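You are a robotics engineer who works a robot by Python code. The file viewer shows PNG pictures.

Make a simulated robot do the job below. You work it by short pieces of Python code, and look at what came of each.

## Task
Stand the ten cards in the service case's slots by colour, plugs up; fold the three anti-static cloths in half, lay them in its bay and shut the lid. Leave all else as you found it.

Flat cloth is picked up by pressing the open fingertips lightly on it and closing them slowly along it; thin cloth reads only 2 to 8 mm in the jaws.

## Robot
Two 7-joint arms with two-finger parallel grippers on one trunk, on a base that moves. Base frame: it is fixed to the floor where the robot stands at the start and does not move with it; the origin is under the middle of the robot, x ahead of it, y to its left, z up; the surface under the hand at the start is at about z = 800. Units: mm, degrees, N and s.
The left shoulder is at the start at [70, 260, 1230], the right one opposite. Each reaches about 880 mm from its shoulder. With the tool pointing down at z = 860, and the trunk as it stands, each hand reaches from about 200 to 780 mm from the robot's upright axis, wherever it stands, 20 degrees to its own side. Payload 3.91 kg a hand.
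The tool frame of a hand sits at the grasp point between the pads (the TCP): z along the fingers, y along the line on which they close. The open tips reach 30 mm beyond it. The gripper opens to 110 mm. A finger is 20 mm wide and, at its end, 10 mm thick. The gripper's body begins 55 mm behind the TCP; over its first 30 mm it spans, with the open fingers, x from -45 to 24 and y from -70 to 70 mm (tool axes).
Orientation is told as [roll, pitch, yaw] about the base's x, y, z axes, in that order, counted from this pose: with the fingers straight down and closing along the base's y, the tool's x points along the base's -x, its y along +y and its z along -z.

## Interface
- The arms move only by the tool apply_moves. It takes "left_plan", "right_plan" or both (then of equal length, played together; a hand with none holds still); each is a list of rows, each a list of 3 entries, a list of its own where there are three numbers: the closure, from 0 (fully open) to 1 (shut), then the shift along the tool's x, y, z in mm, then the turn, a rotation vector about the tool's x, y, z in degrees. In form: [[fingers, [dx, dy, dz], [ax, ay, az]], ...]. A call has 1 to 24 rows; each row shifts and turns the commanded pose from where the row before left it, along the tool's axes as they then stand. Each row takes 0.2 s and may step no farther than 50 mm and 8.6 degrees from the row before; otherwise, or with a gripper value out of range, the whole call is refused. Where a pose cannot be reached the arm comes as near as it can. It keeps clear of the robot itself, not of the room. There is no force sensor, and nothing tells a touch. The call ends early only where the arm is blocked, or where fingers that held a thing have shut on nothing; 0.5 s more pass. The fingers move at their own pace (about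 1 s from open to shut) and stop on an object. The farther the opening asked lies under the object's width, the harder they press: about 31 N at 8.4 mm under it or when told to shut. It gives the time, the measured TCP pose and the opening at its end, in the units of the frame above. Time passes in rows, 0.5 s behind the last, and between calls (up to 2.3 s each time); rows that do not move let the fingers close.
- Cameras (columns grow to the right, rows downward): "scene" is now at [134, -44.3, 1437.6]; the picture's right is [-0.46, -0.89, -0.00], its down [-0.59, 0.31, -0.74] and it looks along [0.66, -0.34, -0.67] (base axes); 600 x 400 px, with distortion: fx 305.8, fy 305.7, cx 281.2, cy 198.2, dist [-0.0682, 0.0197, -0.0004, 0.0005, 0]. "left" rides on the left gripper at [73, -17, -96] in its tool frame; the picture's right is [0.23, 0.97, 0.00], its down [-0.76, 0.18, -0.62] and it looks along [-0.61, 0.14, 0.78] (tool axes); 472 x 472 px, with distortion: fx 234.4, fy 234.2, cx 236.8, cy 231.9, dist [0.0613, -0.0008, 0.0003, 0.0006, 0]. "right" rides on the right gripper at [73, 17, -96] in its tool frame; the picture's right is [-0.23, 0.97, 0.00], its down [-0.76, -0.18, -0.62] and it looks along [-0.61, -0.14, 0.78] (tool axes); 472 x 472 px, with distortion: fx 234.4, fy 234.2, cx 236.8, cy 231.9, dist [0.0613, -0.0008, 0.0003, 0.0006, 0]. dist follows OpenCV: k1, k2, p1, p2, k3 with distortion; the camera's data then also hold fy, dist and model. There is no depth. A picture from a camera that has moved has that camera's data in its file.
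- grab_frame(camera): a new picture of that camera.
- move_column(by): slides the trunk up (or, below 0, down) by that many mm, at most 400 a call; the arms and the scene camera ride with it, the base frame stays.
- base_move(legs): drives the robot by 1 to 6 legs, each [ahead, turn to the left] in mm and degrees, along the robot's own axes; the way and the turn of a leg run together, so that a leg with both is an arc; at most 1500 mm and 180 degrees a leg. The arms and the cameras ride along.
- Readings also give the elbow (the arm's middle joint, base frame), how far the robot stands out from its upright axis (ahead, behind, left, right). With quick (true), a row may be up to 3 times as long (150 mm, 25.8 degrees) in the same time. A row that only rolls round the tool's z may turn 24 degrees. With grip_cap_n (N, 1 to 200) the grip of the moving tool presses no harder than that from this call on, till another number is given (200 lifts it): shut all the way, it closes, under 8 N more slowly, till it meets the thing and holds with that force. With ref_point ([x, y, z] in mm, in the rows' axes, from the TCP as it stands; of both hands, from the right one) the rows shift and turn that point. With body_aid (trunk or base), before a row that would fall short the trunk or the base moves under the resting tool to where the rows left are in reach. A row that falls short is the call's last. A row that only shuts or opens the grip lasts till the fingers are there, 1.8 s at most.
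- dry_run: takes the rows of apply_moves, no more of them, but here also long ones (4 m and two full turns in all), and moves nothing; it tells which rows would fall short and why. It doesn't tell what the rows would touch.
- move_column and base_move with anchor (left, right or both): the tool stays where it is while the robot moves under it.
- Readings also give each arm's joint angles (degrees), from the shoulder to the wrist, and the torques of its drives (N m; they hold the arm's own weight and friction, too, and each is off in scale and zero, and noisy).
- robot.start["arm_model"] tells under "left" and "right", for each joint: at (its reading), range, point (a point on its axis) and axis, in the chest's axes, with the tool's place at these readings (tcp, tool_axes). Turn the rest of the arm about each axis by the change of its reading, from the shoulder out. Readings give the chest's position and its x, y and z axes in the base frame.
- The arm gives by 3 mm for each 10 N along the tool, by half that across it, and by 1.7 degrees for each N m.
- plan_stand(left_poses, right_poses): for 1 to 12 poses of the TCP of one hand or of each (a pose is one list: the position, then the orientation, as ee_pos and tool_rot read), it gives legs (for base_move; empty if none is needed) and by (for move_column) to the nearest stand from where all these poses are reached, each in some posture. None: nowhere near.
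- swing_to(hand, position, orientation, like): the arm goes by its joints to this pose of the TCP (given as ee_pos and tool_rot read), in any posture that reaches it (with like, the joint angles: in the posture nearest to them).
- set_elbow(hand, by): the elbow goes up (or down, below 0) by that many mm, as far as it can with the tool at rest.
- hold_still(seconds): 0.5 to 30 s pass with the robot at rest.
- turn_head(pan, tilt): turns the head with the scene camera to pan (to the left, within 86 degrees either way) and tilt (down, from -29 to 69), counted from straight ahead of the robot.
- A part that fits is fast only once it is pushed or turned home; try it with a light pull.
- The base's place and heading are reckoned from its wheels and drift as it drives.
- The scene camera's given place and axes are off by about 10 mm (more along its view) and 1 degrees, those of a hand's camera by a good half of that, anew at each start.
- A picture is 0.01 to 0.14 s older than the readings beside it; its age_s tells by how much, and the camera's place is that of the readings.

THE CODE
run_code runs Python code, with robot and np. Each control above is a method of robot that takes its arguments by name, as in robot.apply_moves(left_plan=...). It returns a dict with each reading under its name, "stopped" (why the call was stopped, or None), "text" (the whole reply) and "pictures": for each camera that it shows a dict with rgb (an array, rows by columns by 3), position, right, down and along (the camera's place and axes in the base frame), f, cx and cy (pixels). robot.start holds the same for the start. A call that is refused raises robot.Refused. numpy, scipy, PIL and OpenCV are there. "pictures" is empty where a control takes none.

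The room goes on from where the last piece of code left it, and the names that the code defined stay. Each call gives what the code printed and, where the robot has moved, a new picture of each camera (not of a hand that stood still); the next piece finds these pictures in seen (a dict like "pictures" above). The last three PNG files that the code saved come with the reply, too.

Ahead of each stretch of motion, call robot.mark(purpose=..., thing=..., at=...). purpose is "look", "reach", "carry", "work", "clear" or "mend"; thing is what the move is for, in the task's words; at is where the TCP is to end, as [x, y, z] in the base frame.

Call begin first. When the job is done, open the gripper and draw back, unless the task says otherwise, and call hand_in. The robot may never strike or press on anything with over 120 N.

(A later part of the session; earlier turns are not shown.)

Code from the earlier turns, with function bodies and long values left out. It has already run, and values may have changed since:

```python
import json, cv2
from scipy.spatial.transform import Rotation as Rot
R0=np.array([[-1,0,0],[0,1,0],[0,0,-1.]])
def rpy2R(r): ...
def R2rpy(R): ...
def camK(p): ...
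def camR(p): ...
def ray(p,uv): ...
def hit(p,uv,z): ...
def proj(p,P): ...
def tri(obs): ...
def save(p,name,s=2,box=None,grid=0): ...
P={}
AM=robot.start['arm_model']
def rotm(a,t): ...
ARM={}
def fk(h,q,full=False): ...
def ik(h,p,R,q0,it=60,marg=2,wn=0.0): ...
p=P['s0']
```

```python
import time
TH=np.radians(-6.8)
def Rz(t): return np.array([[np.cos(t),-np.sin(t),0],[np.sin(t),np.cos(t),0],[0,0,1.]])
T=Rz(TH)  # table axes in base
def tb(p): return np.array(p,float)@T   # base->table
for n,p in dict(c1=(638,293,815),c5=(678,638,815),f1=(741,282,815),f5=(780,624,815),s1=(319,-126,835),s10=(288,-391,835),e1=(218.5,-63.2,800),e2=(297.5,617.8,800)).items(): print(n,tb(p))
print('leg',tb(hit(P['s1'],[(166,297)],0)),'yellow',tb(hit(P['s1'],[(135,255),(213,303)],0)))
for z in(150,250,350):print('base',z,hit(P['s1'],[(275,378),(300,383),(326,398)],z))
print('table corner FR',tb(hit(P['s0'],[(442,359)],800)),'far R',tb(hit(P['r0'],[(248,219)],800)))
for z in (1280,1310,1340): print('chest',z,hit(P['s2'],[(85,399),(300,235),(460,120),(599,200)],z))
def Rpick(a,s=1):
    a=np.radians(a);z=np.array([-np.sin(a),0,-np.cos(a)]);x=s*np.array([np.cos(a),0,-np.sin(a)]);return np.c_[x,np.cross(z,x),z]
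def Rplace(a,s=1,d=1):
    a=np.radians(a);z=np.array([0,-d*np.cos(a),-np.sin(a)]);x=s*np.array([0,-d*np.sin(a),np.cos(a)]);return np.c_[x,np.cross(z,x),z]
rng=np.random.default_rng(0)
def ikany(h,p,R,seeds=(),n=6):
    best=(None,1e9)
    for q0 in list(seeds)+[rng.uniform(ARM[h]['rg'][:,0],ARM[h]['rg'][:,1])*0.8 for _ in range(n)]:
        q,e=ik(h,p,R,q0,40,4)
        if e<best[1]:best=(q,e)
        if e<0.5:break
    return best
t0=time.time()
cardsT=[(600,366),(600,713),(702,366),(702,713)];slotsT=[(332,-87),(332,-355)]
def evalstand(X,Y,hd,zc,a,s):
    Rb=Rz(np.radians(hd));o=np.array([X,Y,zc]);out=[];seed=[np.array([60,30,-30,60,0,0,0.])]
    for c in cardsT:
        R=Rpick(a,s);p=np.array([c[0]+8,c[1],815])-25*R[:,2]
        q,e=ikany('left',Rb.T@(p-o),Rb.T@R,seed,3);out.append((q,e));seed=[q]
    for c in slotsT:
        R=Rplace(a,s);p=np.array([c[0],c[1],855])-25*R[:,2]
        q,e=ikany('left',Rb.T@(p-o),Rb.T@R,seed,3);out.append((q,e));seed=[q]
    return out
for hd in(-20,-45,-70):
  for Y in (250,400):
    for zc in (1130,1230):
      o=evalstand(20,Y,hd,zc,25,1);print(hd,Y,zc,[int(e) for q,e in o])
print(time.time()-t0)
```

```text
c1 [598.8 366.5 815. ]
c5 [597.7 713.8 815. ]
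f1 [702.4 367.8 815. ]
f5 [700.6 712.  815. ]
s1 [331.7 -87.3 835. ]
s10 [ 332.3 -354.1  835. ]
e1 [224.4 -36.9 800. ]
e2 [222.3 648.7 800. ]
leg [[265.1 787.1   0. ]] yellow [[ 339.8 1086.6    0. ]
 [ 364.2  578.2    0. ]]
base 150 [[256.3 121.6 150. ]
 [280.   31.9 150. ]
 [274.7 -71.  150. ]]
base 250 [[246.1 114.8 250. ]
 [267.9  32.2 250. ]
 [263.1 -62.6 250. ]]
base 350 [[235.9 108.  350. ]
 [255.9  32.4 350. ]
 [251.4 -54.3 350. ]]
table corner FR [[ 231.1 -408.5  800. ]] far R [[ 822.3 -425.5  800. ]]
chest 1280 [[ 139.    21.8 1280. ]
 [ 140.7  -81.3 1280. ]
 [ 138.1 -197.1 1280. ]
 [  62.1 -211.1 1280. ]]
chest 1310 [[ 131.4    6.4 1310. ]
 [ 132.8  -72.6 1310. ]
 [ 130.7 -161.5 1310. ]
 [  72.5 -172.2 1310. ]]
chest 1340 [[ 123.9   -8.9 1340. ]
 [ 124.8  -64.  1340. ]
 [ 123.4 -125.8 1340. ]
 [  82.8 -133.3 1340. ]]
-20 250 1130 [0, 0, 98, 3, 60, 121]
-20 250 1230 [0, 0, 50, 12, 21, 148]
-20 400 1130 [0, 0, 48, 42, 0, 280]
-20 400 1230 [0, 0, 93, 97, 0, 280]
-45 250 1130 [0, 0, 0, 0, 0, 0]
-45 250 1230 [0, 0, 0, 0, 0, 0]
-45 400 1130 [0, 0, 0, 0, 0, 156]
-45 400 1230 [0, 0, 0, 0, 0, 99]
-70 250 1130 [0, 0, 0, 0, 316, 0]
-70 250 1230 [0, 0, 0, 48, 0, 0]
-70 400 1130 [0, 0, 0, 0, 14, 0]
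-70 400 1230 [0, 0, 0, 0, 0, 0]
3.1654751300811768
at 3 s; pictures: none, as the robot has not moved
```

```python
def margin(h,q): rg=ARM[h]['rg'];return np.min(np.minimum(q-rg[:,0],rg[:,1]-q))
def sols(h,p,R,n=25):
    out=[]
    for _ in range(n):
        q0=rng.uniform(ARM[h]['rg'][:,0],ARM[h]['rg'][:,1])
        q,e=ik(h,p,R,q0,50,2,wn=6)
        if e<0.5 and not any(np.abs(q-o).max()<20 for o in out): out.append(q)
    return sorted(out,key=lambda q:-margin(h,q))
def show(X,Y,hd,zc,a,s):
    Rb=Rz(np.radians(hd));o=np.array([X,Y,zc])
    print('stand',X,Y,hd,zc,a,s)
    for c in cardsT+slotsT:
        if c[0]>500: R=Rpick(a,s);p=np.array([c[0]+8,c[1],815])-25*R[:,2]
        else: R=Rplace(a,s);p=np.array([c[0],c[1],855])-25*R[:,2]
        for q in sols('left',Rb.T@(p-o),Rb.T@R)[:4]:
            print('  ',c,q.round(),'m',int(margin('left',q)),'elbow',(Rb@fk('left',q,True)[2][3]+o).round())
show(20,280,-50,1180,25,1)
show(20,280,-50,1180,40,-1)
```

```text
stand 20 280 -50 1180 25 1
   (600, 366) [106.  22. 130. 103.  51.  28.  20.] m 17 elbow [ 605.  243. 1253.]
   (600, 366) [-52. 115.   8. 104. -47.  29. -12.] m 14 elbow [ 620.  502. 1256.]
   (600, 366) [-54. 134. -19. 106.  -8.  34.   1.] m 12 elbow [ 622.  401. 1309.]
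   (600, 366) [ 105.   77. -130.  101.  -73.   22.  -20.] m 11 elbow [ 612.  546. 1188.]
   (600, 713) [  5. 105. -76.  77. -46.  43. -61.] m 38 elbow [ 551.  633. 1250.]
   (600, 713) [-24. 110. -69.  81. -14.  47. -43.] m 37 elbow [ 577.  590. 1267.]
   (600, 713) [113.  65. 113.  77.  44.  43.  -9.] m 33 elbow [ 619.  524. 1221.]
   (600, 713) [ 32. 103. -88.  72. -64.  36. -71.] m 19 elbow [ 535.  656. 1225.]
   (702, 366) [ 100.   65. -133.   69.  -75.   35.  -40.] m 8 elbow [ 636.  470. 1189.]
   (702, 366) [106.  34. 140.  77.  46.  47.  30.] m 7 elbow [ 631.  316. 1243.]
   (702, 366) [ 93.  29. 120.  67.  81.  32.  49.] m 3 elbow [ 627.  281. 1181.]
   (702, 366) [-63. 125.   4.  79. -36.  49. -18.] m 2 elbow [ 636.  429. 1252.]
   (702, 713) [114.  74. 137.  50.  20.  68. -14.] m 10 elbow [ 603.  565. 1193.]
   (702, 713) [  26.   80. -132.   12.   68.   89.   31.] m 10 elbow [ 559.  616. 1093.]
   (702, 713) [-62. 106. -37.  52.  -7.  68. -35.] m 4 elbow [ 603.  565. 1198.]
   (702, 713) [118.  74. 144.  51.  -8.  68. -36.] m 3 elbow [ 603.  565. 1198.]
   (332, -87) [  61.   29. -115.  125.   39.  -56. -131.] m 19 elbow [ 576.  269. 1002.]
   (332, -87) [   4.    8.  -27.  125.  -29.  -55. -153.] m 18 elbow [328. 378. 806.]
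   (332, -87) [  22.   26.  -58.  125.   -1.  -54. -144.] m 18 elbow [466. 375. 859.]
   (332, -87) [  -2.   -9.   -7.  125.  -50.  -57. -160.] m 12 elbow [225. 338. 806.]
   (332, -355) [  60.    0.  -82.   68.   -7.  -33. -112.] m 23 elbow [452. 123. 992.]
   (332, -355) [  71.   -1. -102.   68.   -3.  -31.  -91.] m 22 elbow [ 467.  100. 1050.]
   (332, -355) [  82.   -5. -123.   68.    1.  -31.  -69.] m 17 elbow [ 455.   73. 1111.]
   (332, -355) [  43.   -7.  -51.   68.  -10.  -36. -146.] m 16 elbow [385. 144. 920.]
stand 20 280 -50 1180 40 -1
   (600, 366) [ 102.   30.  136.   88.   58.   49. -149.] m 10 elbow [ 626.  288. 1224.]
   (600, 366) [  94.   69. -127.   83.  -79.   41.  146.] m 5 elbow [ 630.  496. 1173.]
   (600, 366) [-64. 122.   8.  90. -42.  52. 163.] m 2 elbow [ 635.  449. 1242.]
   (600, 713) [114.  70. 131.  66.  14.  68. 157.] m 14 elbow [ 611.  548. 1203.]
   (600, 713) [  86.   73.  135.   48.   71.   64. -158.] m 11 elbow [ 603.  564. 1152.]
   (600, 713) [120.  74. 143.  64. -29.  68. 127.] m 3 elbow [ 603.  564. 1202.]
   (600, 713) [-63. 104. -27.  59. -47.  66. 114.] m 2 elbow [ 600.  570. 1189.]
   (332, -87) [ 57.  25. -77. 125. -54. -61. 111.] m 18 elbow [561. 250. 991.]
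   (332, -87) [  93.   16. -128.  126.  -16.  -59.  126.] m 18 elbow [ 564.  161. 1179.]
   (332, -87) [ 11. -11. -39. 125.  75. -89. -76.] m 9 elbow [255. 265. 823.]
   (332, -87) [  3. -19. -27. 125.  48. -87. -67.] m 3 elbow [188. 270. 829.]
   (332, -355) [  78.   -6. -100.   62.  -29.  -25.  104.] m 17 elbow [ 446.   71. 1099.]
   (332, -355) [ 61.  -6. -66.  61. -33. -39.  69.] m 17 elbow [ 427.   95. 1011.]
   (332, -355) [ 50. -11. -46.  62. -28. -49.  44.] m 12 elbow [385. 107. 962.]
   (332, -355) [ 41. -19. -28.  63. -16. -56.  14.] m 4 elbow [324. 112. 933.]
at 3 s; pictures: none, as the robot has not moved
```

```python
def Rx(t): return np.array([[1,0,0],[0,np.cos(t),-np.sin(t)],[0,np.sin(t),np.cos(t)]])
def Ry(t): return np.array([[np.cos(t),0,np.sin(t)],[0,1,0],[-np.sin(t),0,np.cos(t)]])
rad=np.radians
def pr(h,p,R,Rb,o,name,k=3):
    for q in sols(h,Rb.T@(np.array(p)-o),Rb.T@R)[:k]:
        print('  ',h,name,q.round(),'m',int(margin(h,q)),'elbow',(Rb@fk(h,q,True)[2][3]+o).round())
def show2(X,Y,hd,zc,el=45,az=-90,H=(420,0,980)):
    Rb=Rz(rad(hd));o=np.array([X,Y,zc]);print('stand',X,Y,hd,zc)
    for c in cardsT: pr('left',[c[0],c[1],840],R0,Rb,o,c)
    Rc=Rb@Rz(rad(az))@Ry(rad(-el))  # columns u,w,n
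    u,w,n=Rc.T;Hc=Rb@np.array([H[0],H[1],0])+np.array([X,Y,H[2]])
    pr('left',Hc+25*n,Rc@R0,Rb,o,'HO',4)
    RR=np.c_[-w,n,-u]
    pr('right',Hc+48*u,RR,Rb,o,'HO',4)
    for c in slotsT: pr('right',[c[0],c[1],890],R0,Rb,o,c,4)
show2(20,220,-15,1230)
```

```text
stand 20 220 -15 1230
   left (600, 366) [  88.   36. -114.   94.  -65.   -3.  163.] m 9 elbow [ 518.  561. 1207.]
   left (600, 713) [  85.   71. -111.   77.  -64.    4.  112.] m 19 elbow [ 390.  751. 1205.]
   left (600, 713) [  98.   68. -133.   79.  -55.    9.  117.] m 14 elbow [ 400.  743. 1231.]
   left (600, 713) [ 67.  71. -83.  74. -74.  -3. 107.] m 10 elbow [ 380.  754. 1174.]
   left (702, 366) [  91.   25. -126.   65.  -57.   15.  150.] m 20 elbow [ 532.  493. 1219.]
   left (702, 366) [  95.  -10.  137.   68.   47.   20. -139.] m 9 elbow [ 507.  311. 1240.]
   left (702, 366) [ 78.  28. -92.  57. -78.  -5. 134.] m 5 elbow [ 524.  508. 1157.]
   left (702, 713) [  87.   49. -133.   42.  -55.   30.  108.] m 14 elbow [ 480.  647. 1196.]
   left (702, 713) [  39.   28.   33.   56.   -8. -102.  -19.] m 12 elbow [423. 582. 994.]
   left (702, 713) [  77.   46. -102.   21.  -73.   16.   84.] m 10 elbow [ 488.  622. 1160.]
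   left HO [ 81.  33. -87. 124. -47.  -6.  86.] m 19 elbow [ 521.  541. 1179.]
   left HO [  98.   30. -113.  124.  -25.   -5.   88.] m 19 elbow [ 526.  526. 1267.]
   right (332, -355) [100.  -2. 121. 104.  58.   2. 155.] m 17 elbow [ 380. -160. 1279.]
   right (332, -355) [-59. 134.  12. 106. -33.   8. 124.] m 7 elbow [ 188. -370. 1345.]
   right (332, -355) [ 83.  65. -96. 101. -79.  -5. 111.] m 5 elbow [ 112. -417. 1206.]
   right (332, -355) [113.  10. 144. 106.  30.   9. 146.] m 3 elbow [ 337. -219. 1351.]
at 3 s; pictures: none, as the robot has not moved
```

```python
def sols(h,p,R,n=25):
    out=[]
    for i in range(n):
        q0=rng.uniform(ARM[h]['rg'][:,0],ARM[h]['rg'][:,1])
        if i<8:q0=np.array([10,15,0,90,0,-70,0.])+rng.normal(0,1,7)*[25,20,35,15,20,15,35]
        q,e=ik(h,p,R,q0,50,2,wn=6)
        if e<0.5 and not any(np.abs(q-o).max()<20 for o in out): out.append(q)
    return sorted(out,key=lambda q:-margin(h,q))
show2(20,220,-15,1330,H=(430,0,980))
show2(20,220,-25,1400,H=(430,0,1000))
```

```text
stand 20 220 -15 1330
   left (600, 366) [ 63.  34. -88.  78. -72. -18. 145.] m 12 elbow [ 489.  557. 1183.]
   left (600, 366) [  18.    1.    5.   87.   -2. -105.   12.] m 9 elbow [299. 424. 980.]
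   left (600, 366) [  20.    7.  -12.   84.   39. -106.  -13.] m 8 elbow [317. 448. 987.]
   left (600, 713) [ 62.  64. -96.  63. -56.   3. 105.] m 27 elbow [ 403.  724. 1235.]
   left (600, 713) [ 49.  63. -72.  59. -65.  -5.  97.] m 19 elbow [ 390.  726. 1208.]
   left (600, 713) [  70.   20.  113.   59.   67.   -8. -156.] m 16 elbow [ 505.  521. 1201.]
   left (702, 366) [  73.   20. -108.   43.  -62.    6.  131.] m 22 elbow [ 516.  464. 1213.]
   left (702, 366) [ 35.   4.   8.  58. -17. -94.  23.] m 21 elbow [ 399.  422. 1041.]
   left (702, 366) [ 35.   3.   4.  59.   3. -94.   7.] m 20 elbow [ 395.  414. 1039.]
   left (702, 713) [ 42.  28.  30.  34.   9. -82. -34.] m 31 elbow [ 433.  577. 1103.]
   left (702, 713) [ 40.  31.  28.  32. -16. -81. -10.] m 30 elbow [ 426.  598. 1107.]
   left (702, 713) [ 50.  28.  33.  21.  34. -73. -59.] m 19 elbow [ 463.  567. 1139.]
   left HO [ 61.  31. -79. 114. -50. -11.  67.] m 30 elbow [ 489.  542. 1173.]
   left HO [  88.   27. -121.  115.  -17.   -7.   76.] m 26 elbow [ 529.  509. 1299.]
   left HO [ 47.  26. -54. 112. -71. -15.  62.] m 13 elbow [ 450.  522. 1102.]
   right HO [ 61.  34. -75. 116. -54.  -9. 158.] m 13 elbow [ 256. -304. 1177.]
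   right HO [  93.   29. -126.  118.  -13.   -5.  167.] m 4 elbow [ 312. -292. 1330.]
   right (332, -87) [  76.   32. -112.  118.  -69.  -24.  159.] m 12 elbow [ 288. -302. 1239.]
   right (332, -355) [  85.   59. -122.   94.  -54.   -5.  109.] m 25 elbow [ 150. -404. 1295.]
   right (332, -355) [ 67.  61. -92.  91. -68. -11. 103.] m 15 elbow [ 123. -405. 1247.]
   right (332, -355) [ 90.   2. 131.  94.  49.  -3. 160.] m 12 elbow [ 375. -183. 1310.]
   right (332, -355) [ 50.  60. -65.  89. -79. -19.  98.] m 4 elbow [ 107. -396. 1204.]
stand 20 220 -25 1400
   left (600, 366) [ 51.  44. -85.  77. -61. -21. 141.] m 23 elbow [ 504.  549. 1219.]
   left (600, 366) [ 10.   3.  19.  84. -12. -95.  17.] m 19 elbow [ 294.  411. 1034.]
   left (600, 366) [ 11.   4.   8.  83.  30. -95. -14.] m 19 elbow [ 301.  412. 1036.]
   left (600, 713) [ 10.  30.  58.  54. -51. -82.  13.] m 32 elbow [ 348.  588. 1093.]
   left (600, 713) [ 15.  21.  56.  62.  14. -88. -48.] m 27 elbow [ 355.  529. 1072.]
   left (600, 713) [ 12.  23.  59.  62. -14. -88. -23.] m 27 elbow [ 345.  544. 1072.]
   left (702, 366) [ 28.   7.  15.  57.  20. -85. -12.] m 29 elbow [ 400.  386. 1084.]
   left (702, 366) [ 27.  11.  17.  57. -19. -86.  24.] m 29 elbow [ 403.  416. 1084.]
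   left (702, 366) [  62.   33. -101.   46.  -55.    1.  130.] m 28 elbow [ 535.  464. 1239.]
   left (702, 713) [ 38.  40.  40.  10.  -0. -63. -29.] m 8 elbow [ 473.  584. 1197.]
   left (702, 713) [  48.   46. -145.   10.   -3.   52.  148.] m 2 elbow [ 473.  582. 1195.]
   left HO [  83.   25. -125.  110.  -11.   -6.   71.] m 22 elbow [ 568.  405. 1339.]
   left HO [ 38.  23. -49. 105. -72. -19.  50.] m 12 elbow [ 460.  443. 1130.]
   right HO [ 44.  29. -57. 109. -65. -14. 145.] m 18 elbow [ 133. -297. 1165.]
   right HO [ 67.  34. -95. 112. -36.  -8. 154.] m 18 elbow [ 171. -342. 1269.]
   right HO [  80.   31. -116.  112.  -19.   -6.  159.] m 13 elbow [ 203. -339. 1329.]
   right (332, -87) [  77.   15. -127.  100.  -52.  -18.  147.] m 20 elbow [ 267. -263. 1299.]
   right (332, -87) [   3.   -5.  -11.  102.  -14. -106.    1.] m 8 elbow [  33.  -32. 1025.]
   right (332, -87) [   7.    5.  -31.  102.   27. -107.  -20.] m 8 elbow [  32.  -89. 1028.]
   right (332, -87) [  13.   10.  -46.   99.   55. -110.  -34.] m 5 elbow [  52. -127. 1038.]
   right (332, -355) [  71.   40. -110.   72.  -56.   -5.   98.] m 28 elbow [ 141. -368. 1291.]
   right (332, -355) [  20.    6.   12.   79.   10. -100.  -48.] m 15 elbow [  96. -154. 1058.]
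   right (332, -355) [  21.    5.   19.   79.  -14. -100.  -31.] m 15 elbow [ 100. -151. 1058.]
   right (332, -355) [  24.    4.   29.   74.  -46. -101.   -7.] m 14 elbow [ 115. -159. 1067.]
at 3 s; pictures: none, as the robot has not moved
```

```python
robot.mark(purpose='look',thing='floor beside the bench',at=[565,16,1144])
r=robot.turn_head(pan=70,tilt=38)
P['s3']=robot.grab_frame(camera='scene')['pictures']['scene']
save(P['s3'],'a.png',2,None,20)
```

```text
at 6 s; pictures: scene, a.png
```

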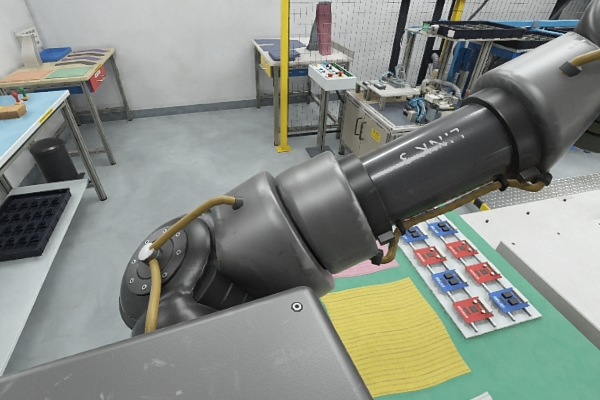

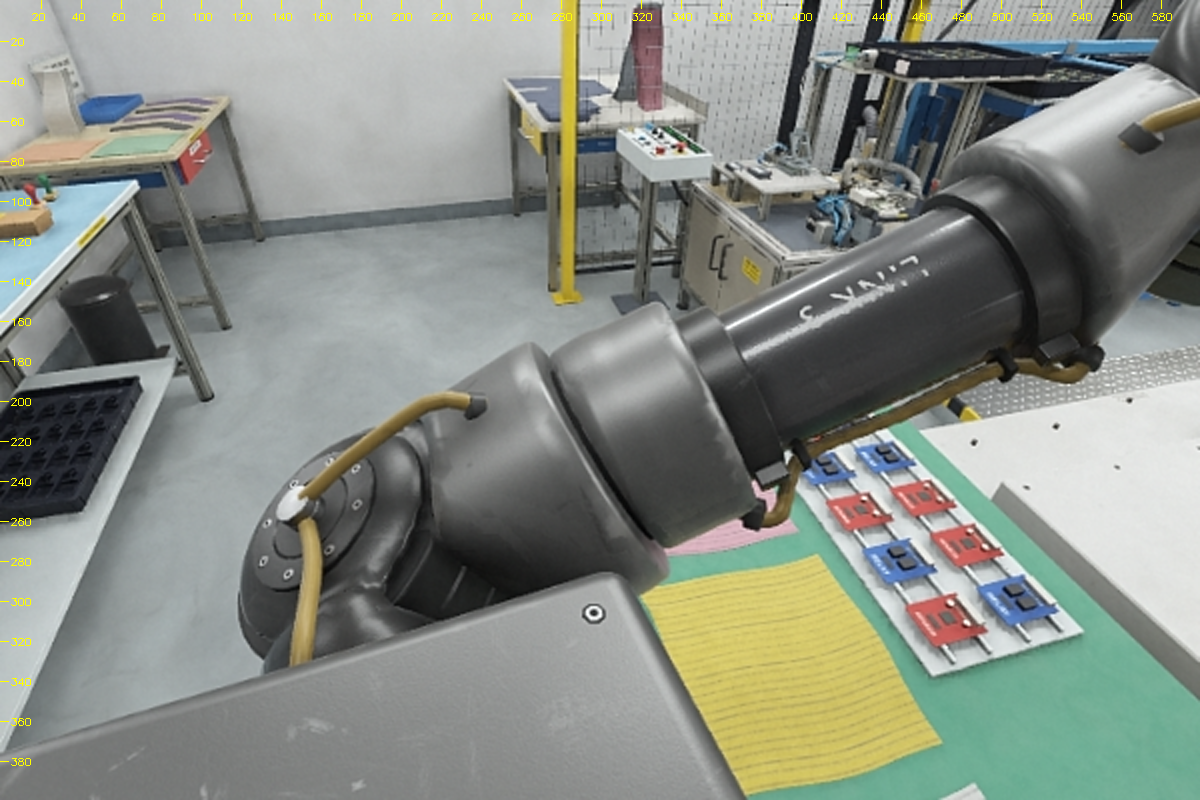

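```python
robot.mark(purpose='reach',thing='the cards (stand between tray and case)',at=[565,-8,1254])
r=robot.move_column(by=110);print(r['stopped'])
r=robot.base_move(legs=[[0,78],[221,0],[0,-103]])
print(r['text'])
r=robot.turn_head(pan=25,tilt=50)
for c in('scene','left','right'):P[c[0]+'4']=robot.grab_frame(camera=c)['pictures'][c]
S=r
```

```text
None
time_s: 17.3
left_ee_pos: [555.4, -35.8, 1254.2]
left_tool_rot: [0.0, 0.0, -28.6]
left_opening: 109.9
left_joint angles: [118.6, -4.4, -107.6, 66.7, -83.9, 33.8, 158.6]
left_joint torques: [22.92, 5.1, 5.4, -4.38, -0.08, 0.11, 0.06]
left_elbow: [502.0, 204.0, 1512.0]
right_ee_pos: [191.5, -398.0, 1402.9]
right_tool_rot: [0.2, -0.2, -28.6]
right_opening: 109.9
right_joint angles: [-10.9, 146.3, 13.7, 96.5, -75.2, 53.7, 117.1]
right_joint torques: [10.17, 10.22, 4.48, -5.81, -0.06, 0.02, 0.0]
right_elbow: [-30.0, -263.0, 1648.0]
trunk travel left (down, up): [-851.0, 89.0]
robot x, y, heading: [49.8, 221.7, -28.7]
stands out: [620.0, 280.0, 320.0, 540.0]
chest position: [51.0, 220.0, 1340.6]
chest axes: [[0.8779, -0.4788, 0.0], [0.4788, 0.8779, 0.0004], [-0.0002, -0.0003, 1.0]]
head pan, tilt: [70.0, 38.0]
at 19 s; pictures: scene, right, left
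```

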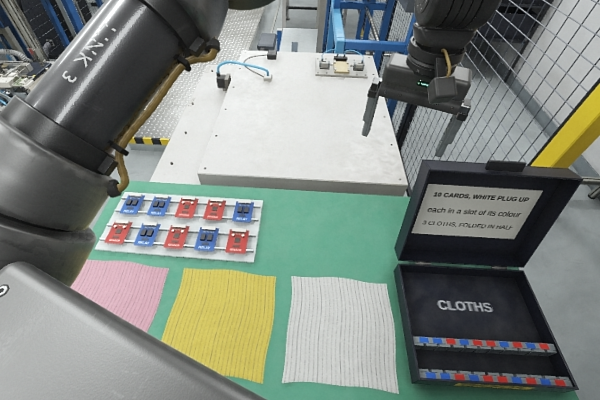

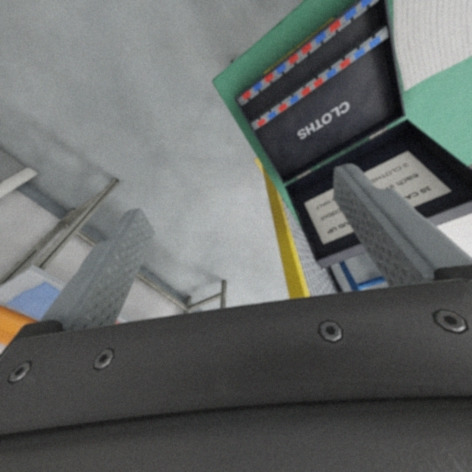

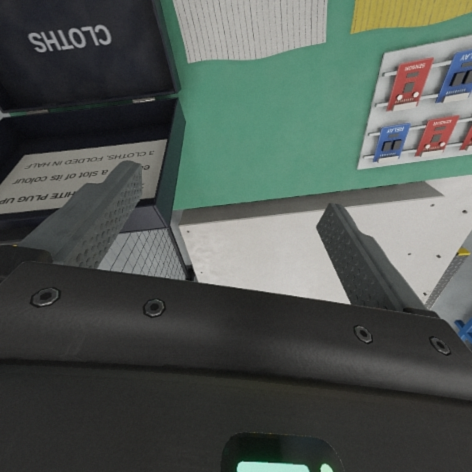

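```python
def blobs(p,box=None,amin=6):
    im=p['rgb'].astype(float);r,g,b=im[...,0],im[...,1],im[...,2];out=[]
    for name,m in(('R',(r>1.6*g)&(r>1.6*b)&(r>90)),('B',(b>1.6*r)&(b>1.25*g)&(b>90))):
        m=m.astype(np.uint8)
        if box:
            mm=np.zeros_like(m);mm[box[1]:box[3],box[0]:box[2]]=1;m=m*mm
        n,lab,st,ce=cv2.connectedComponentsWithStats(m)
        for i in range(1,n):
            if st[i,4]>=amin: out.append((name,ce[i],st[i,4]))
    return out
p=P['s4']
for b in sorted(blobs(p,(400,330,580,390)),key=lambda b:(b[1][1]>360,b[1][0])): print(b,tb(hit(p,[b[1]],835)))
p=P['r4']
for b in sorted(blobs(p,(230,0,400,135)),key=lambda b:b[1][0]): print(b,tb(hit(p,[b[1]],835)))
save(P['s4'],'a.png',7,(88,185,270,270),10)
save(P['l4'],'b.png',8,(350,30,472,180),10)
```

```text
('B', array([423.3, 339.5]), np.int32(54)) [[357.7 -89.9 835. ]]
('B', array([436.9, 340.2]), np.int32(57)) [[ 357.3 -119.9  835. ]]
('R', array([450.2, 340.9]), np.int32(45)) [[ 356.8 -149.5  835. ]]
('B', array([463.8, 341.6]), np.int32(54)) [[ 356.3 -179.5  835. ]]
('R', array([476.9, 342.4]), np.int32(45)) [[ 355.3 -208.7  835. ]]
('R', array([490.3, 342.9]), np.int32(53)) [[ 355.3 -238.6  835. ]]
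('B', array([503.8, 343.8]), np.int32(52)) [[ 354.3 -268.6  835. ]]
('R', array([516.9, 344.4]), np.int32(47)) [[ 353.8 -297.7  835. ]]
('B', array([530.2, 345.1]), np.int32(56)) [[ 353.3 -327.4  835. ]]
('R', array([543.6, 345.9]), np.int32(49)) [[ 352.6 -356.9  835. ]]
('B', array([430.5, 375. ]), np.int32(66)) [[287.1 -89.4 835. ]]
('B', array([444.6, 375.7]), np.int32(67)) [[ 286.7 -118.7  835. ]]
('R', array([459.3, 376.6]), np.int32(55)) [[ 286. -149.  835.]]
('B', array([473.5, 377.4]), np.int32(58)) [[ 285.4 -178.4  835. ]]
('R', array([487.6, 378.1]), np.int32(60)) [[ 284.9 -207.7  835. ]]
('R', array([502.1, 379. ]), np.int32(64)) [[ 284.1 -237.6  835. ]]
('B', array([516.3, 379.5]), np.int32(64)) [[ 284.2 -267.5  835. ]]
('R', array([530.5, 380.5]), np.int32(56)) [[ 283.3 -296.6  835. ]]
('B', array([544.7, 381.3]), np.int32(64)) [[ 282.9 -325.9  835. ]]
('R', array([559.5, 382.4]), np.int32(55)) [[ 282.1 -355.9  835. ]]
('R', array([246.2,  94.4]), np.int32(50)) [[ 276.  -368.2  835. ]]
('B', array([257.1,  86. ]), np.int32(60)) [[ 276.7 -337.7  835. ]]
('R', array([261.1, 122.3]), np.int32(36)) [[ 350.  -370.4  835. ]]
('R', array([268.4,  77.1]), np.int32(59)) [[ 277.3 -307.3  835. ]]
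('B', array([271.7, 115. ]), np.int32(43)) [[ 351.1 -339.5  835. ]]
('B', array([280.5,  67.9]), np.int32(64)) [[ 278.6 -276.4  835. ]]
('R', array([282.5, 107.3]), np.int32(45)) [[ 351.6 -309.1  835. ]]
('R', array([292.7,  58.1]), np.int32(64)) [[ 279.1 -246.6  835. ]]
('B', array([293.8,  99.4]), np.int32(53)) [[ 352.5 -278.6  835. ]]
('R', array([305.8,  91. ]), np.int32(51)) [[ 353.4 -247.8  835. ]]
('R', array([306. ,  47.9]), np.int32(68)) [[ 280.4 -215.7  835. ]]
('R', array([318.1,  82.4]), np.int32(55)) [[ 354.4 -217.6  835. ]]
('B', array([319.9,  36.9]), np.int32(88)) [[ 281.2 -185.1  835. ]]
('B', array([331. ,  73.3]), np.int32(63)) [[ 355.3 -187.4  835. ]]
('R', array([334.1,  25.2]), np.int32(83)) [[ 281.5 -155.2  835. ]]
('R', array([344.8,  63. ]), np.int32(57)) [[ 355.6 -156.3  835. ]]
('B', array([349.8,  13.1]), np.int32(101)) [[ 283.  -124.5  835. ]]
('B', array([359.1,  53. ]), np.int32(66)) [[ 356.7 -126.3  835. ]]
('B', array([364.9,   2.4]), np.int32(56)) [[285.7 -96.9 835. ]]
('B', array([374.6,  42.1]), np.int32(76)) [[358.1 -95.4 835. ]]
at 19 s; pictures: a.png, b.png
```

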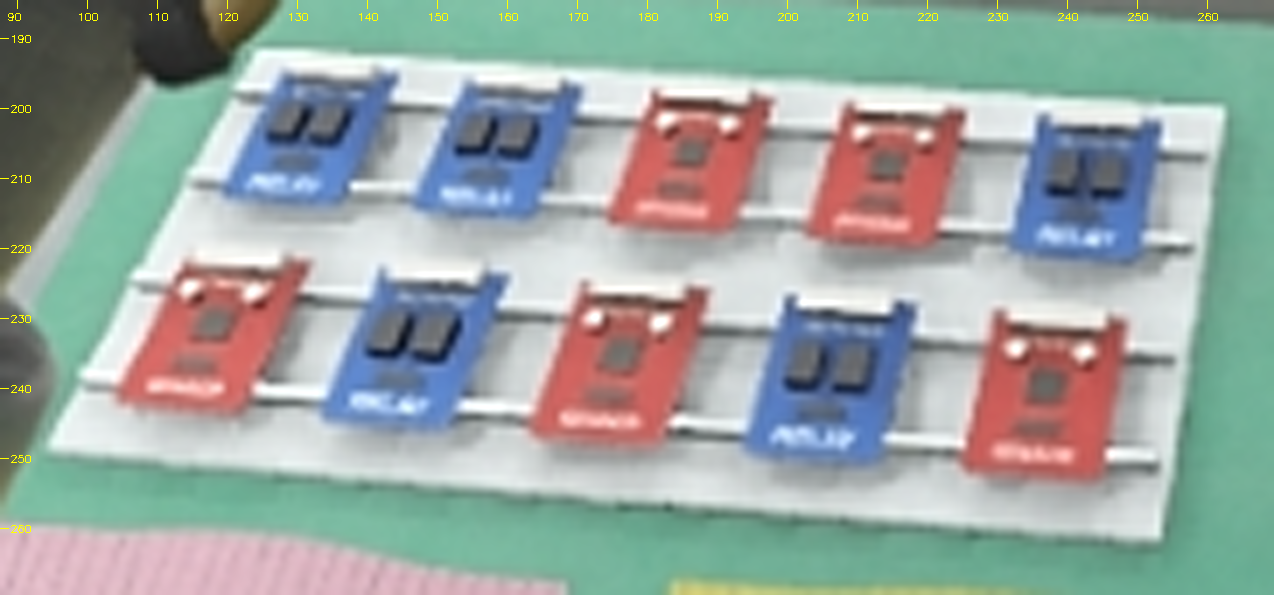

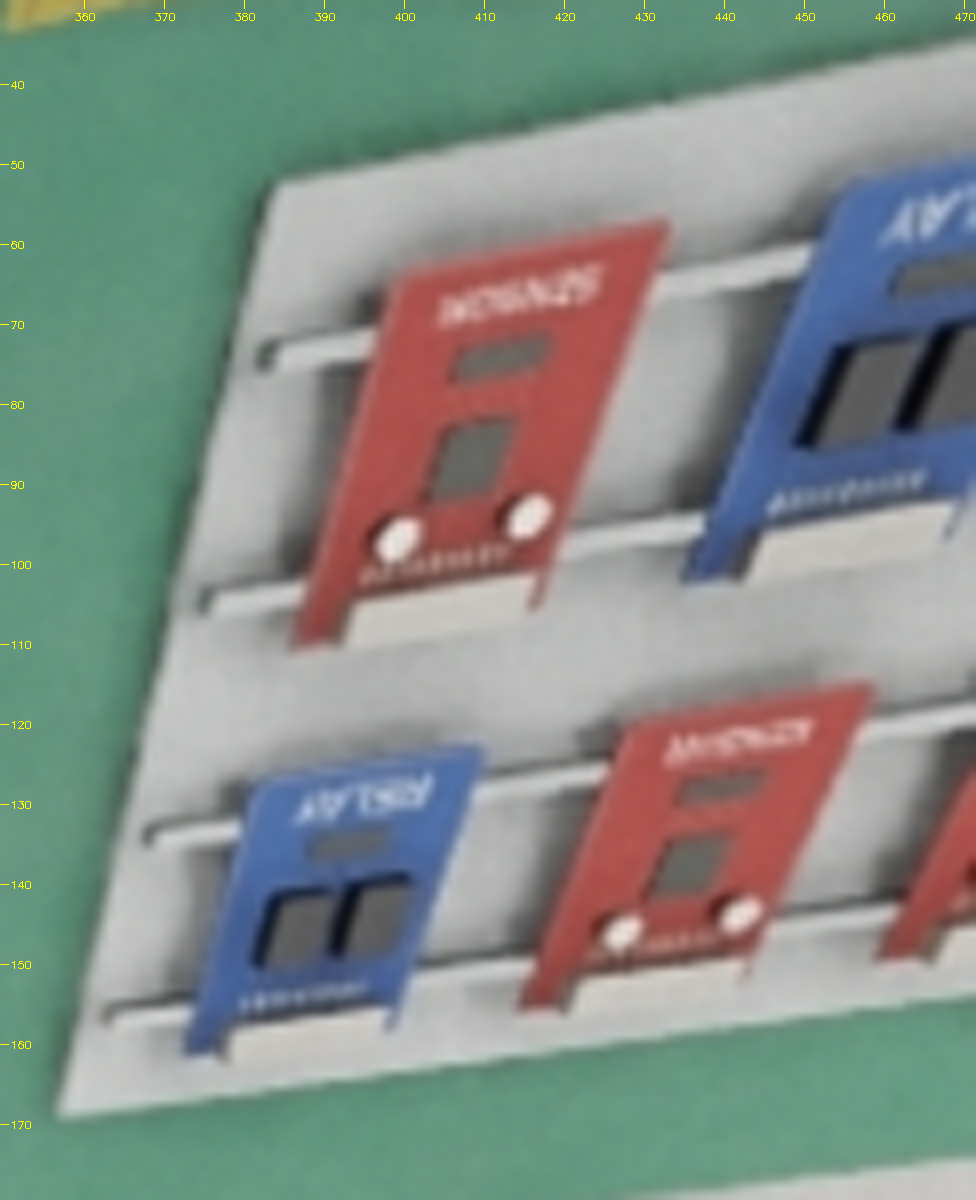

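```python
from scipy.spatial.transform import Slerp
def chest(S): return np.array(S['chest position']),np.array(S['chest axes']).T
def pose(S,h): return np.array(S[h+'_ee_pos']),rpy2R(S[h+'_tool_rot'])
def ikw(h,p,R,q0,**k):
    o,Rb=chest(S);return ik(h,Rb.T@(p-o),Rb.T@R,q0,**k)
def fkw(h,q):
    o,Rb=chest(S);p,R,pts,ax=fk(h,q,True);return Rb@p+o,Rb@R,pts@Rb.T+o
def solw(h,p,R,k=4):
    o,Rb=chest(S)
    ss=sols(h,Rb.T@(p-o),Rb.T@R)
    for q in ss[:k]: print('  ',h,q.round(),'m',int(margin(h,q)),'elbow(T)',tb(fkw(h,q)[2][3]).round())
    return ss
def bt(p): return T@np.array(p,float)
print(fkw('left',S['left_joint angles'])[0],fkw('right',S['right_joint angles'])[0])
for c in slotsT+[(332,-220)]:
    for z in (890,990):
        print(c,z);solw('right',bt([c[0]-10,c[1],z]),T@R0,2)
for az,el,H in((-100,45,(450,110,980)),(-110,45,(450,110,980)),(-90,45,(450,110,980)),(-100,60,(430,80,980)),(-100,30,(450,130,980))):
    print('HO',az,el,H)
    Rc=T@Rz(rad(az))@Ry(rad(-el));u,w,n=Rc.T;Hc=bt(H)
    solw('left',Hc+25*n,Rc@R0,2);solw('right',Hc+48*u,np.c_[-w,n,-u],2)
for c in cardsT: print(c);solw('left',bt([c[0],c[1],840]),T@R0,3)
```

```text
[ 556.   -35.1 1254.7] [ 192.1 -397.6 1403.1]
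(332, -87) 890
   right [  86.   19. -130.  114.  -53.  -19.  158.] m 14 elbow(T) [ 292. -274. 1297.]
   right [  70.   27. -104.  113.  -75.  -25.  153.] m 8 elbow(T) [ 244. -300. 1216.]
(332, -87) 990
(332, -355) 890
   right [  81.   50. -116.   88.  -57.   -4.  106.] m 27 elbow(T) [ 131. -392. 1286.]
   right [ 61.  52. -79.  84. -75. -16.  96.] m 8 elbow(T) [ 100. -387. 1221.]
(332, -355) 990
   right [  89.   56. -107.   97.  -72.   -2.  109.] m 11 elbow(T) [ 105. -405. 1329.]
   right [107.  -1. 140. 101.  39.   9. 152.] m 7 elbow(T) [ 330. -193. 1430.]
(332, -220) 890
   right [  74.   43. -106.  105.  -66.  -18.  128.] m 17 elbow(T) [ 168. -368. 1252.]
(332, -220) 990
   right [  86.   46. -103.  116.  -77.  -10.  138.] m 6 elbow(T) [ 163. -381. 1313.]
   right [108. -20. 142. 118.  42.  -4. 160.] m 2 elbow(T) [ 361.  -68. 1431.]
HO -100 45 (450, 110, 980)
   left [ 59.  40. -81. 120. -44. -18.  71.] m 24 elbow(T) [ 517.  546. 1186.]
   left [  80.   38. -114.  120.  -20.  -16.   76.] m 23 elbow(T) [ 552.  521. 1275.]
   right [  92.   19. -124.  105.  -14.    8.  162.] m 9 elbow(T) [ 297. -270. 1334.]
HO -110 45 (450, 110, 980)
   left [ 61.  39. -80. 115. -47.  -7.  63.] m 29 elbow(T) [ 522.  538. 1192.]
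   left [ 47.  35. -57. 113. -65. -11.  59.] m 18 elbow(T) [ 489.  528. 1128.]
   right [ 52.  22. -61. 108. -67. -14. 153.] m 16 elbow(T) [ 222. -261. 1130.]
   right [ 70.  26. -90. 110. -43.  -8. 160.] m 12 elbow(T) [ 248. -296. 1218.]
HO -90 45 (450, 110, 980)
   left [ 37.  33. -50. 123. -66. -31.  75.] m 17 elbow(T) [ 457.  533. 1091.]
   right [ 77.  21. -96.  97. -45.  14. 143.] m 28 elbow(T) [ 281. -275. 1253.]
   right [  91.   17. -121.   99.  -19.   19.  154.] m 18 elbow(T) [ 304. -260. 1329.]
HO -100 60 (430, 80, 980)
   left [ 44.  40. -72. 117. -31. -13.  55.] m 26 elbow(T) [ 473.  564. 1124.]
   left [  62.   41. -100.  117.  -11.  -12.   60.] m 26 elbow(T) [ 518.  550. 1192.]
   right [ 69.  20. -77. 107. -72.  -7. 158.] m 12 elbow(T) [ 274. -267. 1218.]
   right [  84.   21. -100.  109.  -51.   -1.  163.] m 8 elbow(T) [ 290. -276. 1296.]
HO -100 30 (450, 130, 980)
   left [  89.   31. -115.  122.  -38.  -17.   92.] m 21 elbow(T) [ 564.  474. 1320.]
   left [ 67.  34. -81. 121. -65. -20.  88.] m 19 elbow(T) [ 540.  498. 1214.]
   right [ 55.  26. -73.  99. -47.   8. 137.] m 34 elbow(T) [ 213. -281. 1143.]
   right [ 43.  20. -51.  97. -67.   1. 130.] m 17 elbow(T) [ 197. -239. 1088.]
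(600, 366)
   left [ 58.  43. -85.  85. -70. -21. 149.] m 13 elbow(T) [ 510.  567. 1187.]
   left [  77.   40. -120.   89.  -51.   -9.  160.] m 11 elbow(T) [ 544.  537. 1256.]
   left [  12.    2.   11.   93.   -0. -105.   10.] m 9 elbow(T) [298. 420. 978.]
(600, 713)
   left [ 37.  73. -69.  67. -57.  -2. 103.] m 27 elbow(T) [ 405.  733. 1235.]
   left [  15.   20.   55.   75.  -10. -100.  -26.] m 15 elbow(T) [ 342.  542. 1009.]
   left [  14.   21.   45.   74.   25. -100.  -52.] m 15 elbow(T) [ 344.  547. 1012.]
(702, 366)
   left [ 34.  11.  20.  56. -62. -93.  61.] m 21 elbow(T) [ 431.  431. 1051.]
   left [ 30.   6.   4.  64.  35. -96. -20.] m 18 elbow(T) [ 404.  401. 1032.]
   left [ 28.   7.  15.  67. -13. -97.  19.] m 18 elbow(T) [ 396.  412. 1025.]
(702, 713)
   left [ 31.  40.  35.  32. -43. -77.  14.] m 30 elbow(T) [ 437.  615. 1115.]
   left [ 32.  30.  40.  43.  15. -86. -41.] m 29 elbow(T) [ 438.  561. 1083.]
   left [ 30.  31.  42.  44.  -7. -86. -22.] m 28 elbow(T) [ 429.  574. 1081.]
at 19 s; pictures: none, as the robot has not moved
```

```python
def path(p0,R0_,wps,vmax=45,wmax=8.0,nmin=1,blend=True):
    """wps: list of (p,R). Returns list of poses per row, smooth speed, corners rounded."""
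    ps=[np.array(p0,float)]+[np.array(w[0],float) for w in wps];Rs=[R0_]+[w[1] for w in wps]
    L=[max(np.linalg.norm(ps[i+1]-ps[i])/(wps[i][2] if len(wps[i])>2 else vmax),np.degrees(Rot.from_matrix(Rs[i].T@Rs[i+1]).magnitude())/wmax,1e-3) for i in range(len(wps))]
    s=np.r_[0,np.cumsum(L)];sl=Slerp(s,Rot.from_matrix(np.array(Rs)));ps=np.array(ps)
    n=max(nmin,int(np.ceil(s[-1]+(1.0 if s[-1]>2 else 0))))
    w=np.ones(n)
    if n>=3: w[0]=w[-1]=0.5
    t=np.cumsum(w)/w.sum()*s[-1];t[-1]=s[-1]
    return [(np.array([np.interp(x,s,ps[:,k]) for k in range(3)]),sl(x).as_matrix()) for x in t]
def rows(p,R,poses,g):
    out=[]
    for i,(p1,R1) in enumerate(poses):
        gi=g[i] if hasattr(g,'__len__') else g
        out.append([float(gi),[float(x) for x in R.T@(p1-p)],[float(x) for x in Rot.from_matrix(R.T@R1).as_rotvec(degrees=True)]]);p,R=p1,R1
    return out
def clo(op): return float(np.clip(1-op/110,0,1))
pR=bt([322,-320,990]);qR,e=ikw('right',pR,T@R0,[85,55,-110,97,-70,-2,109]);print(qR,e)
q0=np.array(S['right_joint angles'])
for t in np.linspace(0,1,7):
    p,R,pts=fkw('right',q0+(qR-q0)*t);print(tb(p).round(),R2rpy(R).round(),tb(pts[3]).round())
p,R=pose(S,'left')
ps=path(p,R,[(bt([585,300,1060]),T@R0)])
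print(len(ps));print(robot.dry_run(left_plan=rows(p,R,ps,0))['text'])
```

```text
[  89.4   53.9 -107.4  103.1  -72.6   -4.3  116.8] 0.029480299659688285
[ 238. -372. 1403.] [  0.  -0. -29.] [   1. -265. 1648.]
[ 127. -460. 1345.] [  6.  -5. -44.] [-108. -312. 1588.]
[  74. -484. 1227.] [ 14.  -3. -52.] [-165. -353. 1490.]
[  98. -456. 1103.] [ 20.   1. -50.] [-157. -388. 1388.]
[ 170. -398. 1017.] [ 21.   3. -39.] [ -91. -412. 1315.]
[ 251. -343.  981.] [ 15.   2. -24.] [  11. -419. 1294.]
[ 322. -320.  990.] [ 0. -0. -7.] [ 115. -402. 1329.]
9
left hand would fall short: row 4, 5, 6, 7, 8 (row 4: joint 5, 7 at its end (1 is at the shoulder); short by 42.0 mm and 3.0 degrees; another posture of the arm reaches the last pose; with body_aid the robot looks for a place from which the rows are in reach)
at 19 s; pictures: scene
```

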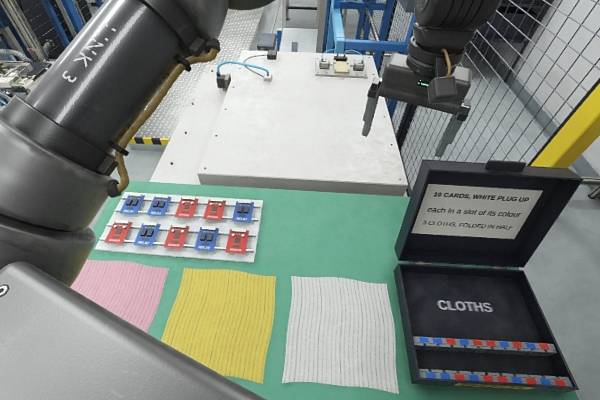

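```python
def bestq(h,p,R,dz=0,seed=None):
    o,Rb=chest(S);o=o+[0,0,dz];best=(None,-99)
    for j3 in(-70,-90,-110,-130):
        q0=np.array([70,40,j3,95,-55,-10,130.]) if seed is None else np.array(seed,float)
        q0[2]=j3
        q,e=ik(h,Rb.T@(p-o),Rb.T@R,q0,50,1,wn=6)
        m=margin(h,q) if e<0.5 else -e
        if m>best[1]:best=(q,m)
    return best
for dz in(0,30,60):
    print('dz',dz)
    for h,c in [('left',(600,366,840)),('left',(600,366,900)),('left',(600,366,960)),('left',(702,366,840)),('left',(702,713,840)),('left',(702,713,900)),('right',(332,-90,890)),('right',(332,-90,935)),('right',(332,-90,965)),('right',(322,-355,890)),('right',(322,-355,990))]:
        q,m=bestq(h,bt(c),T@R0,dz);print('  ',h,c,q.round(),round(m))
    Rc=T@Rz(rad(-95))@Ry(rad(-40));u,w,n=Rc.T;Hc=bt((460,110,950))
    print('  HO',bestq('left',Hc+25*n,Rc@R0,dz),bestq('right',Hc+48*u,np.c_[-w,n,-u],dz))
```

```text
dz 0
   left (600, 366, 840) [ 64.  43. -96.  86. -65. -17. 152.] 19
   left (600, 366, 900) [ 73.  46. -99.  95. -70. -14. 160.] 12
   left (600, 366, 960) [ 79.  48. -96. 102. -77. -10. 165.] 7
   left (702, 366, 840) [  70.   33. -102.   56.  -62.   -2.  136.] 22
   left (702, 713, 840) [  63.   51. -115.   26.  -49.   30.  102.] 24
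   left (702, 713, 900) [  73.   60. -111.   42.  -58.   20.  101.] 26
   right (332, -90, 890) [  76.   25. -111.  111.  -68.  -22.  152.] 16
   right (332, -90, 935) [  83.   25. -113.  117.  -69.  -17.  158.] 14
   right (332, -90, 965) [  86.   26. -110.  121.  -73.  -14.  162.] 10
   right (322, -355, 890) [  78.   51. -110.   87.  -60.   -6.  104.] 24
   right (322, -355, 990) [  93.   55. -113.   98.  -69.   -1.  110.] 15
  HO (array([ 58.3,  37.5, -82.3, 116.9, -46.1, -23.6,  74.5]), np.float64(27.12472567850439)) (array([ 64.5,  22.9, -84.9,  92.5, -48.5,  10.7, 136.4]), np.float64(35.536989104619416))
dz 30
   left (600, 366, 840) [ 62.  41. -99.  82. -60. -16. 149.] 23
   left (600, 366, 900) [ 68.  45. -97.  91. -67. -16. 156.] 16
   left (600, 366, 960) [ 75.  47. -97.  99. -74. -12. 162.] 10
   left (702, 366, 840) [  66.   30. -101.   49.  -59.   -1.  132.] 25
   left (702, 713, 840) [  58.   46. -127.   18.  -37.   41.  113.] 16
   left (702, 713, 900) [  68.   56. -112.   36.  -54.   23.  101.] 30
   right (332, -90, 890) [  71.   25. -110.  106.  -67.  -24.  147.] 17
   right (332, -90, 935) [  78.   25. -112.  113.  -69.  -20.  154.] 15
   right (332, -90, 965) [  83.   25. -113.  117.  -69.  -17.  158.] 14
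   right (322, -355, 890) [  74.   50. -110.   83.  -57.   -7.  102.] 27
   right (322, -355, 990) [  88.   54. -112.   95.  -66.   -3.  109.] 18
  HO (array([ 54.7,  37.1, -83.1, 113.2, -42.4, -23.7,  68.8]), np.float64(30.824075651989872)) (array([ 64.4,  22. , -90.5,  89.2, -43.2,  12.3, 134.4]), np.float64(37.6020160092323))
dz 60
   left (600, 366, 840) [ 59.  39. -98.  76. -57. -16. 145.] 27
   left (600, 366, 900) [ 64.  43. -96.  86. -65. -17. 152.] 19
   left (600, 366, 960) [ 73.  46. -99.  95. -70. -14. 160.] 12
   left (702, 366, 840) [  63.   27. -102.   40.  -56.    2.  128.] 28
   left (702, 713, 840) [  51.   42. -146.    9.   -8.   52.  144.] -1
   left (702, 713, 900) [  63.   51. -115.   26.  -49.   30.  102.] 24
   right (332, -90, 890) [  67.   25. -109.  101.  -65.  -26.  142.] 19
   right (332, -90, 935) [  73.   25. -111.  109.  -68.  -23.  150.] 16
   right (332, -90, 965) [  78.   25. -112.  113.  -69.  -20.  154.] 15
   right (322, -355, 890) [  70.   48. -109.   78.  -54.   -7.   99.] 30
   right (322, -355, 990) [  84.   53. -111.   92.  -64.   -5.  107.] 20
  HO (array([ 51.6,  36.4, -84. , 109.1, -38.5, -23.1,  63.3]), np.float64(34.864768275071015)) (array([ 61.9,  20.8, -91.4,  84.8, -42. ,  13. , 130.6]), np.float64(41.428972905000734))
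at 19 s; pictures: none, as the robot has not moved
```

```python
pL=bt([575,350,985]);RL=T@Rx(rad(-12))@R0
qL,m=bestq('left',pL,RL);print(qL,m)
q0=np.array(S['left_joint angles'])
for t in np.linspace(0,1,5):
    p,R,pts=fkw('left',q0+(qL-q0)*t);print(tb(p).round(),R2rpy(R).round(),tb(pts[3]).round())
def snap(tag,cams=('scene','left','right')):
    for c in cams:
        r=robot.grab_frame(camera=c);d=dict(r['pictures'][c])
        if c!='scene': d['tool']=pose(S,c);d['open']=S[c+'_opening']
        P[c[0]+tag]=d
def brief(r):
    print('t',r['time_s'],'stopped',r['stopped'],'chest',r['chest position'])
    for h in('left','right'):
        print(h,'T',tb(r[h+'_ee_pos']),'rot',r[h+'_tool_rot'],'open',r[h+'_opening'],'q',np.round(r[h+'_joint angles']))
for c,h in(('l4','left'),('r4','right')):P[c]['tool']=pose(S,h)
for c,h in(('l0','left'),('r0','right')):P[c]['tool']=pose(robot.start,h)
if m>5:
    robot.mark(purpose='reach',thing='first card (red)',at=list(pL))
    S=robot.swing_to(hand='left',position=list(pL),orientation=list(R2rpy(RL)),like=list(qL));brief(S)
    robot.mark(purpose='reach',thing='first card, to take it over above the case',at=list(pR))
    S=robot.swing_to(hand='right',position=list(pR),orientation=list(R2rpy(T@R0)),like=[93,55,-113,100,-69,-1,113]);brief(S)
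    snap('5')
```

```text
[ 73.   55.4 -85.3 111.4 -72.8  -9.4 164.6] 7.393368105785271
[ 556.   31. 1255.] [ -0.   0. -29.] [ 475.  262. 1512.]
[ 590.   96. 1174.] [ -5.   3. -26.] [ 538.  343. 1446.]
[ 603.  170. 1097.] [-10.   4. -22.] [ 565.  435. 1373.]
[ 597.  255. 1031.] [-12.   3. -15.] [ 554.  533. 1310.]
[575. 350. 985.] [-12.   0.  -7.] [ 510.  628. 1273.]
t 21.5 stopped None chest [51.6, 219.9, 1340.8]
left T [574.9 349.9 984.5] rot [-12.1, 0.1, -6.8] open 109.9 q [ 73.  56. -86. 111. -72.  -9. 164.]
right T [ 238.1 -372.4 1402.7] rot [0.2, -0.2, -28.5] open 109.9 q [-11. 146.  14.  96. -75.  54. 117.]
t 25.7 stopped None chest [51.3, 220.3, 1341.2]
left T [575.  350.3 984.7] rot [-12.1, 0.1, -6.8] open 109.9 q [ 73.  56. -86. 111. -72.  -9. 164.]
right T [ 322.4 -320.6  990.3] rot [0.0, 0.0, -6.7] open 109.9 q [  90.   54. -109.  103.  -72.   -4.  117.]
at 26 s; pictures: scene, right, left
```

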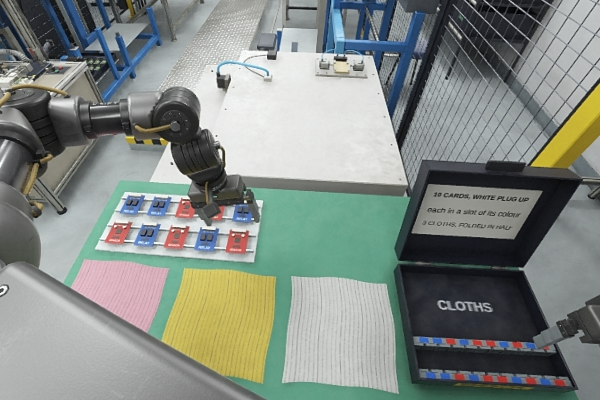

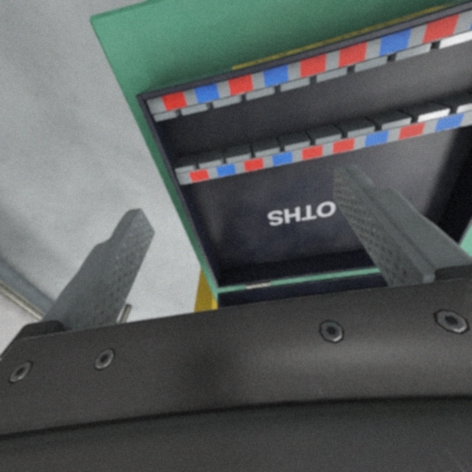

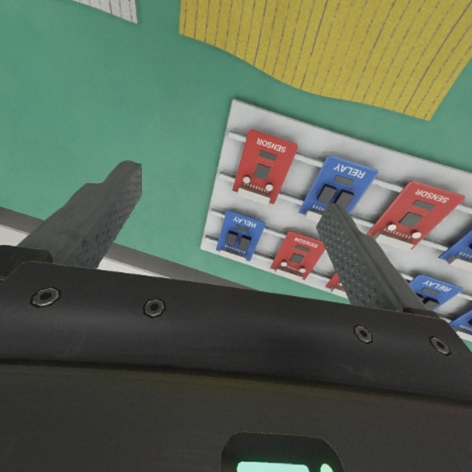

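```python
a=robot.grab_frame(camera='right')['pictures']['right']['rgb'].astype(float)
print(np.abs(a-P['r5']['rgb']).mean())
save(P['r5'],'a.png',6,(130,40,340,200),10)
save(P['l5'],'b.png',6,(190,85,390,290),10)
save(P['r5'],'c.png',6,(290,0,472,170),10)
```

```text
6.662573015417026
at 26 s; pictures: a.png, b.png, c.png
```

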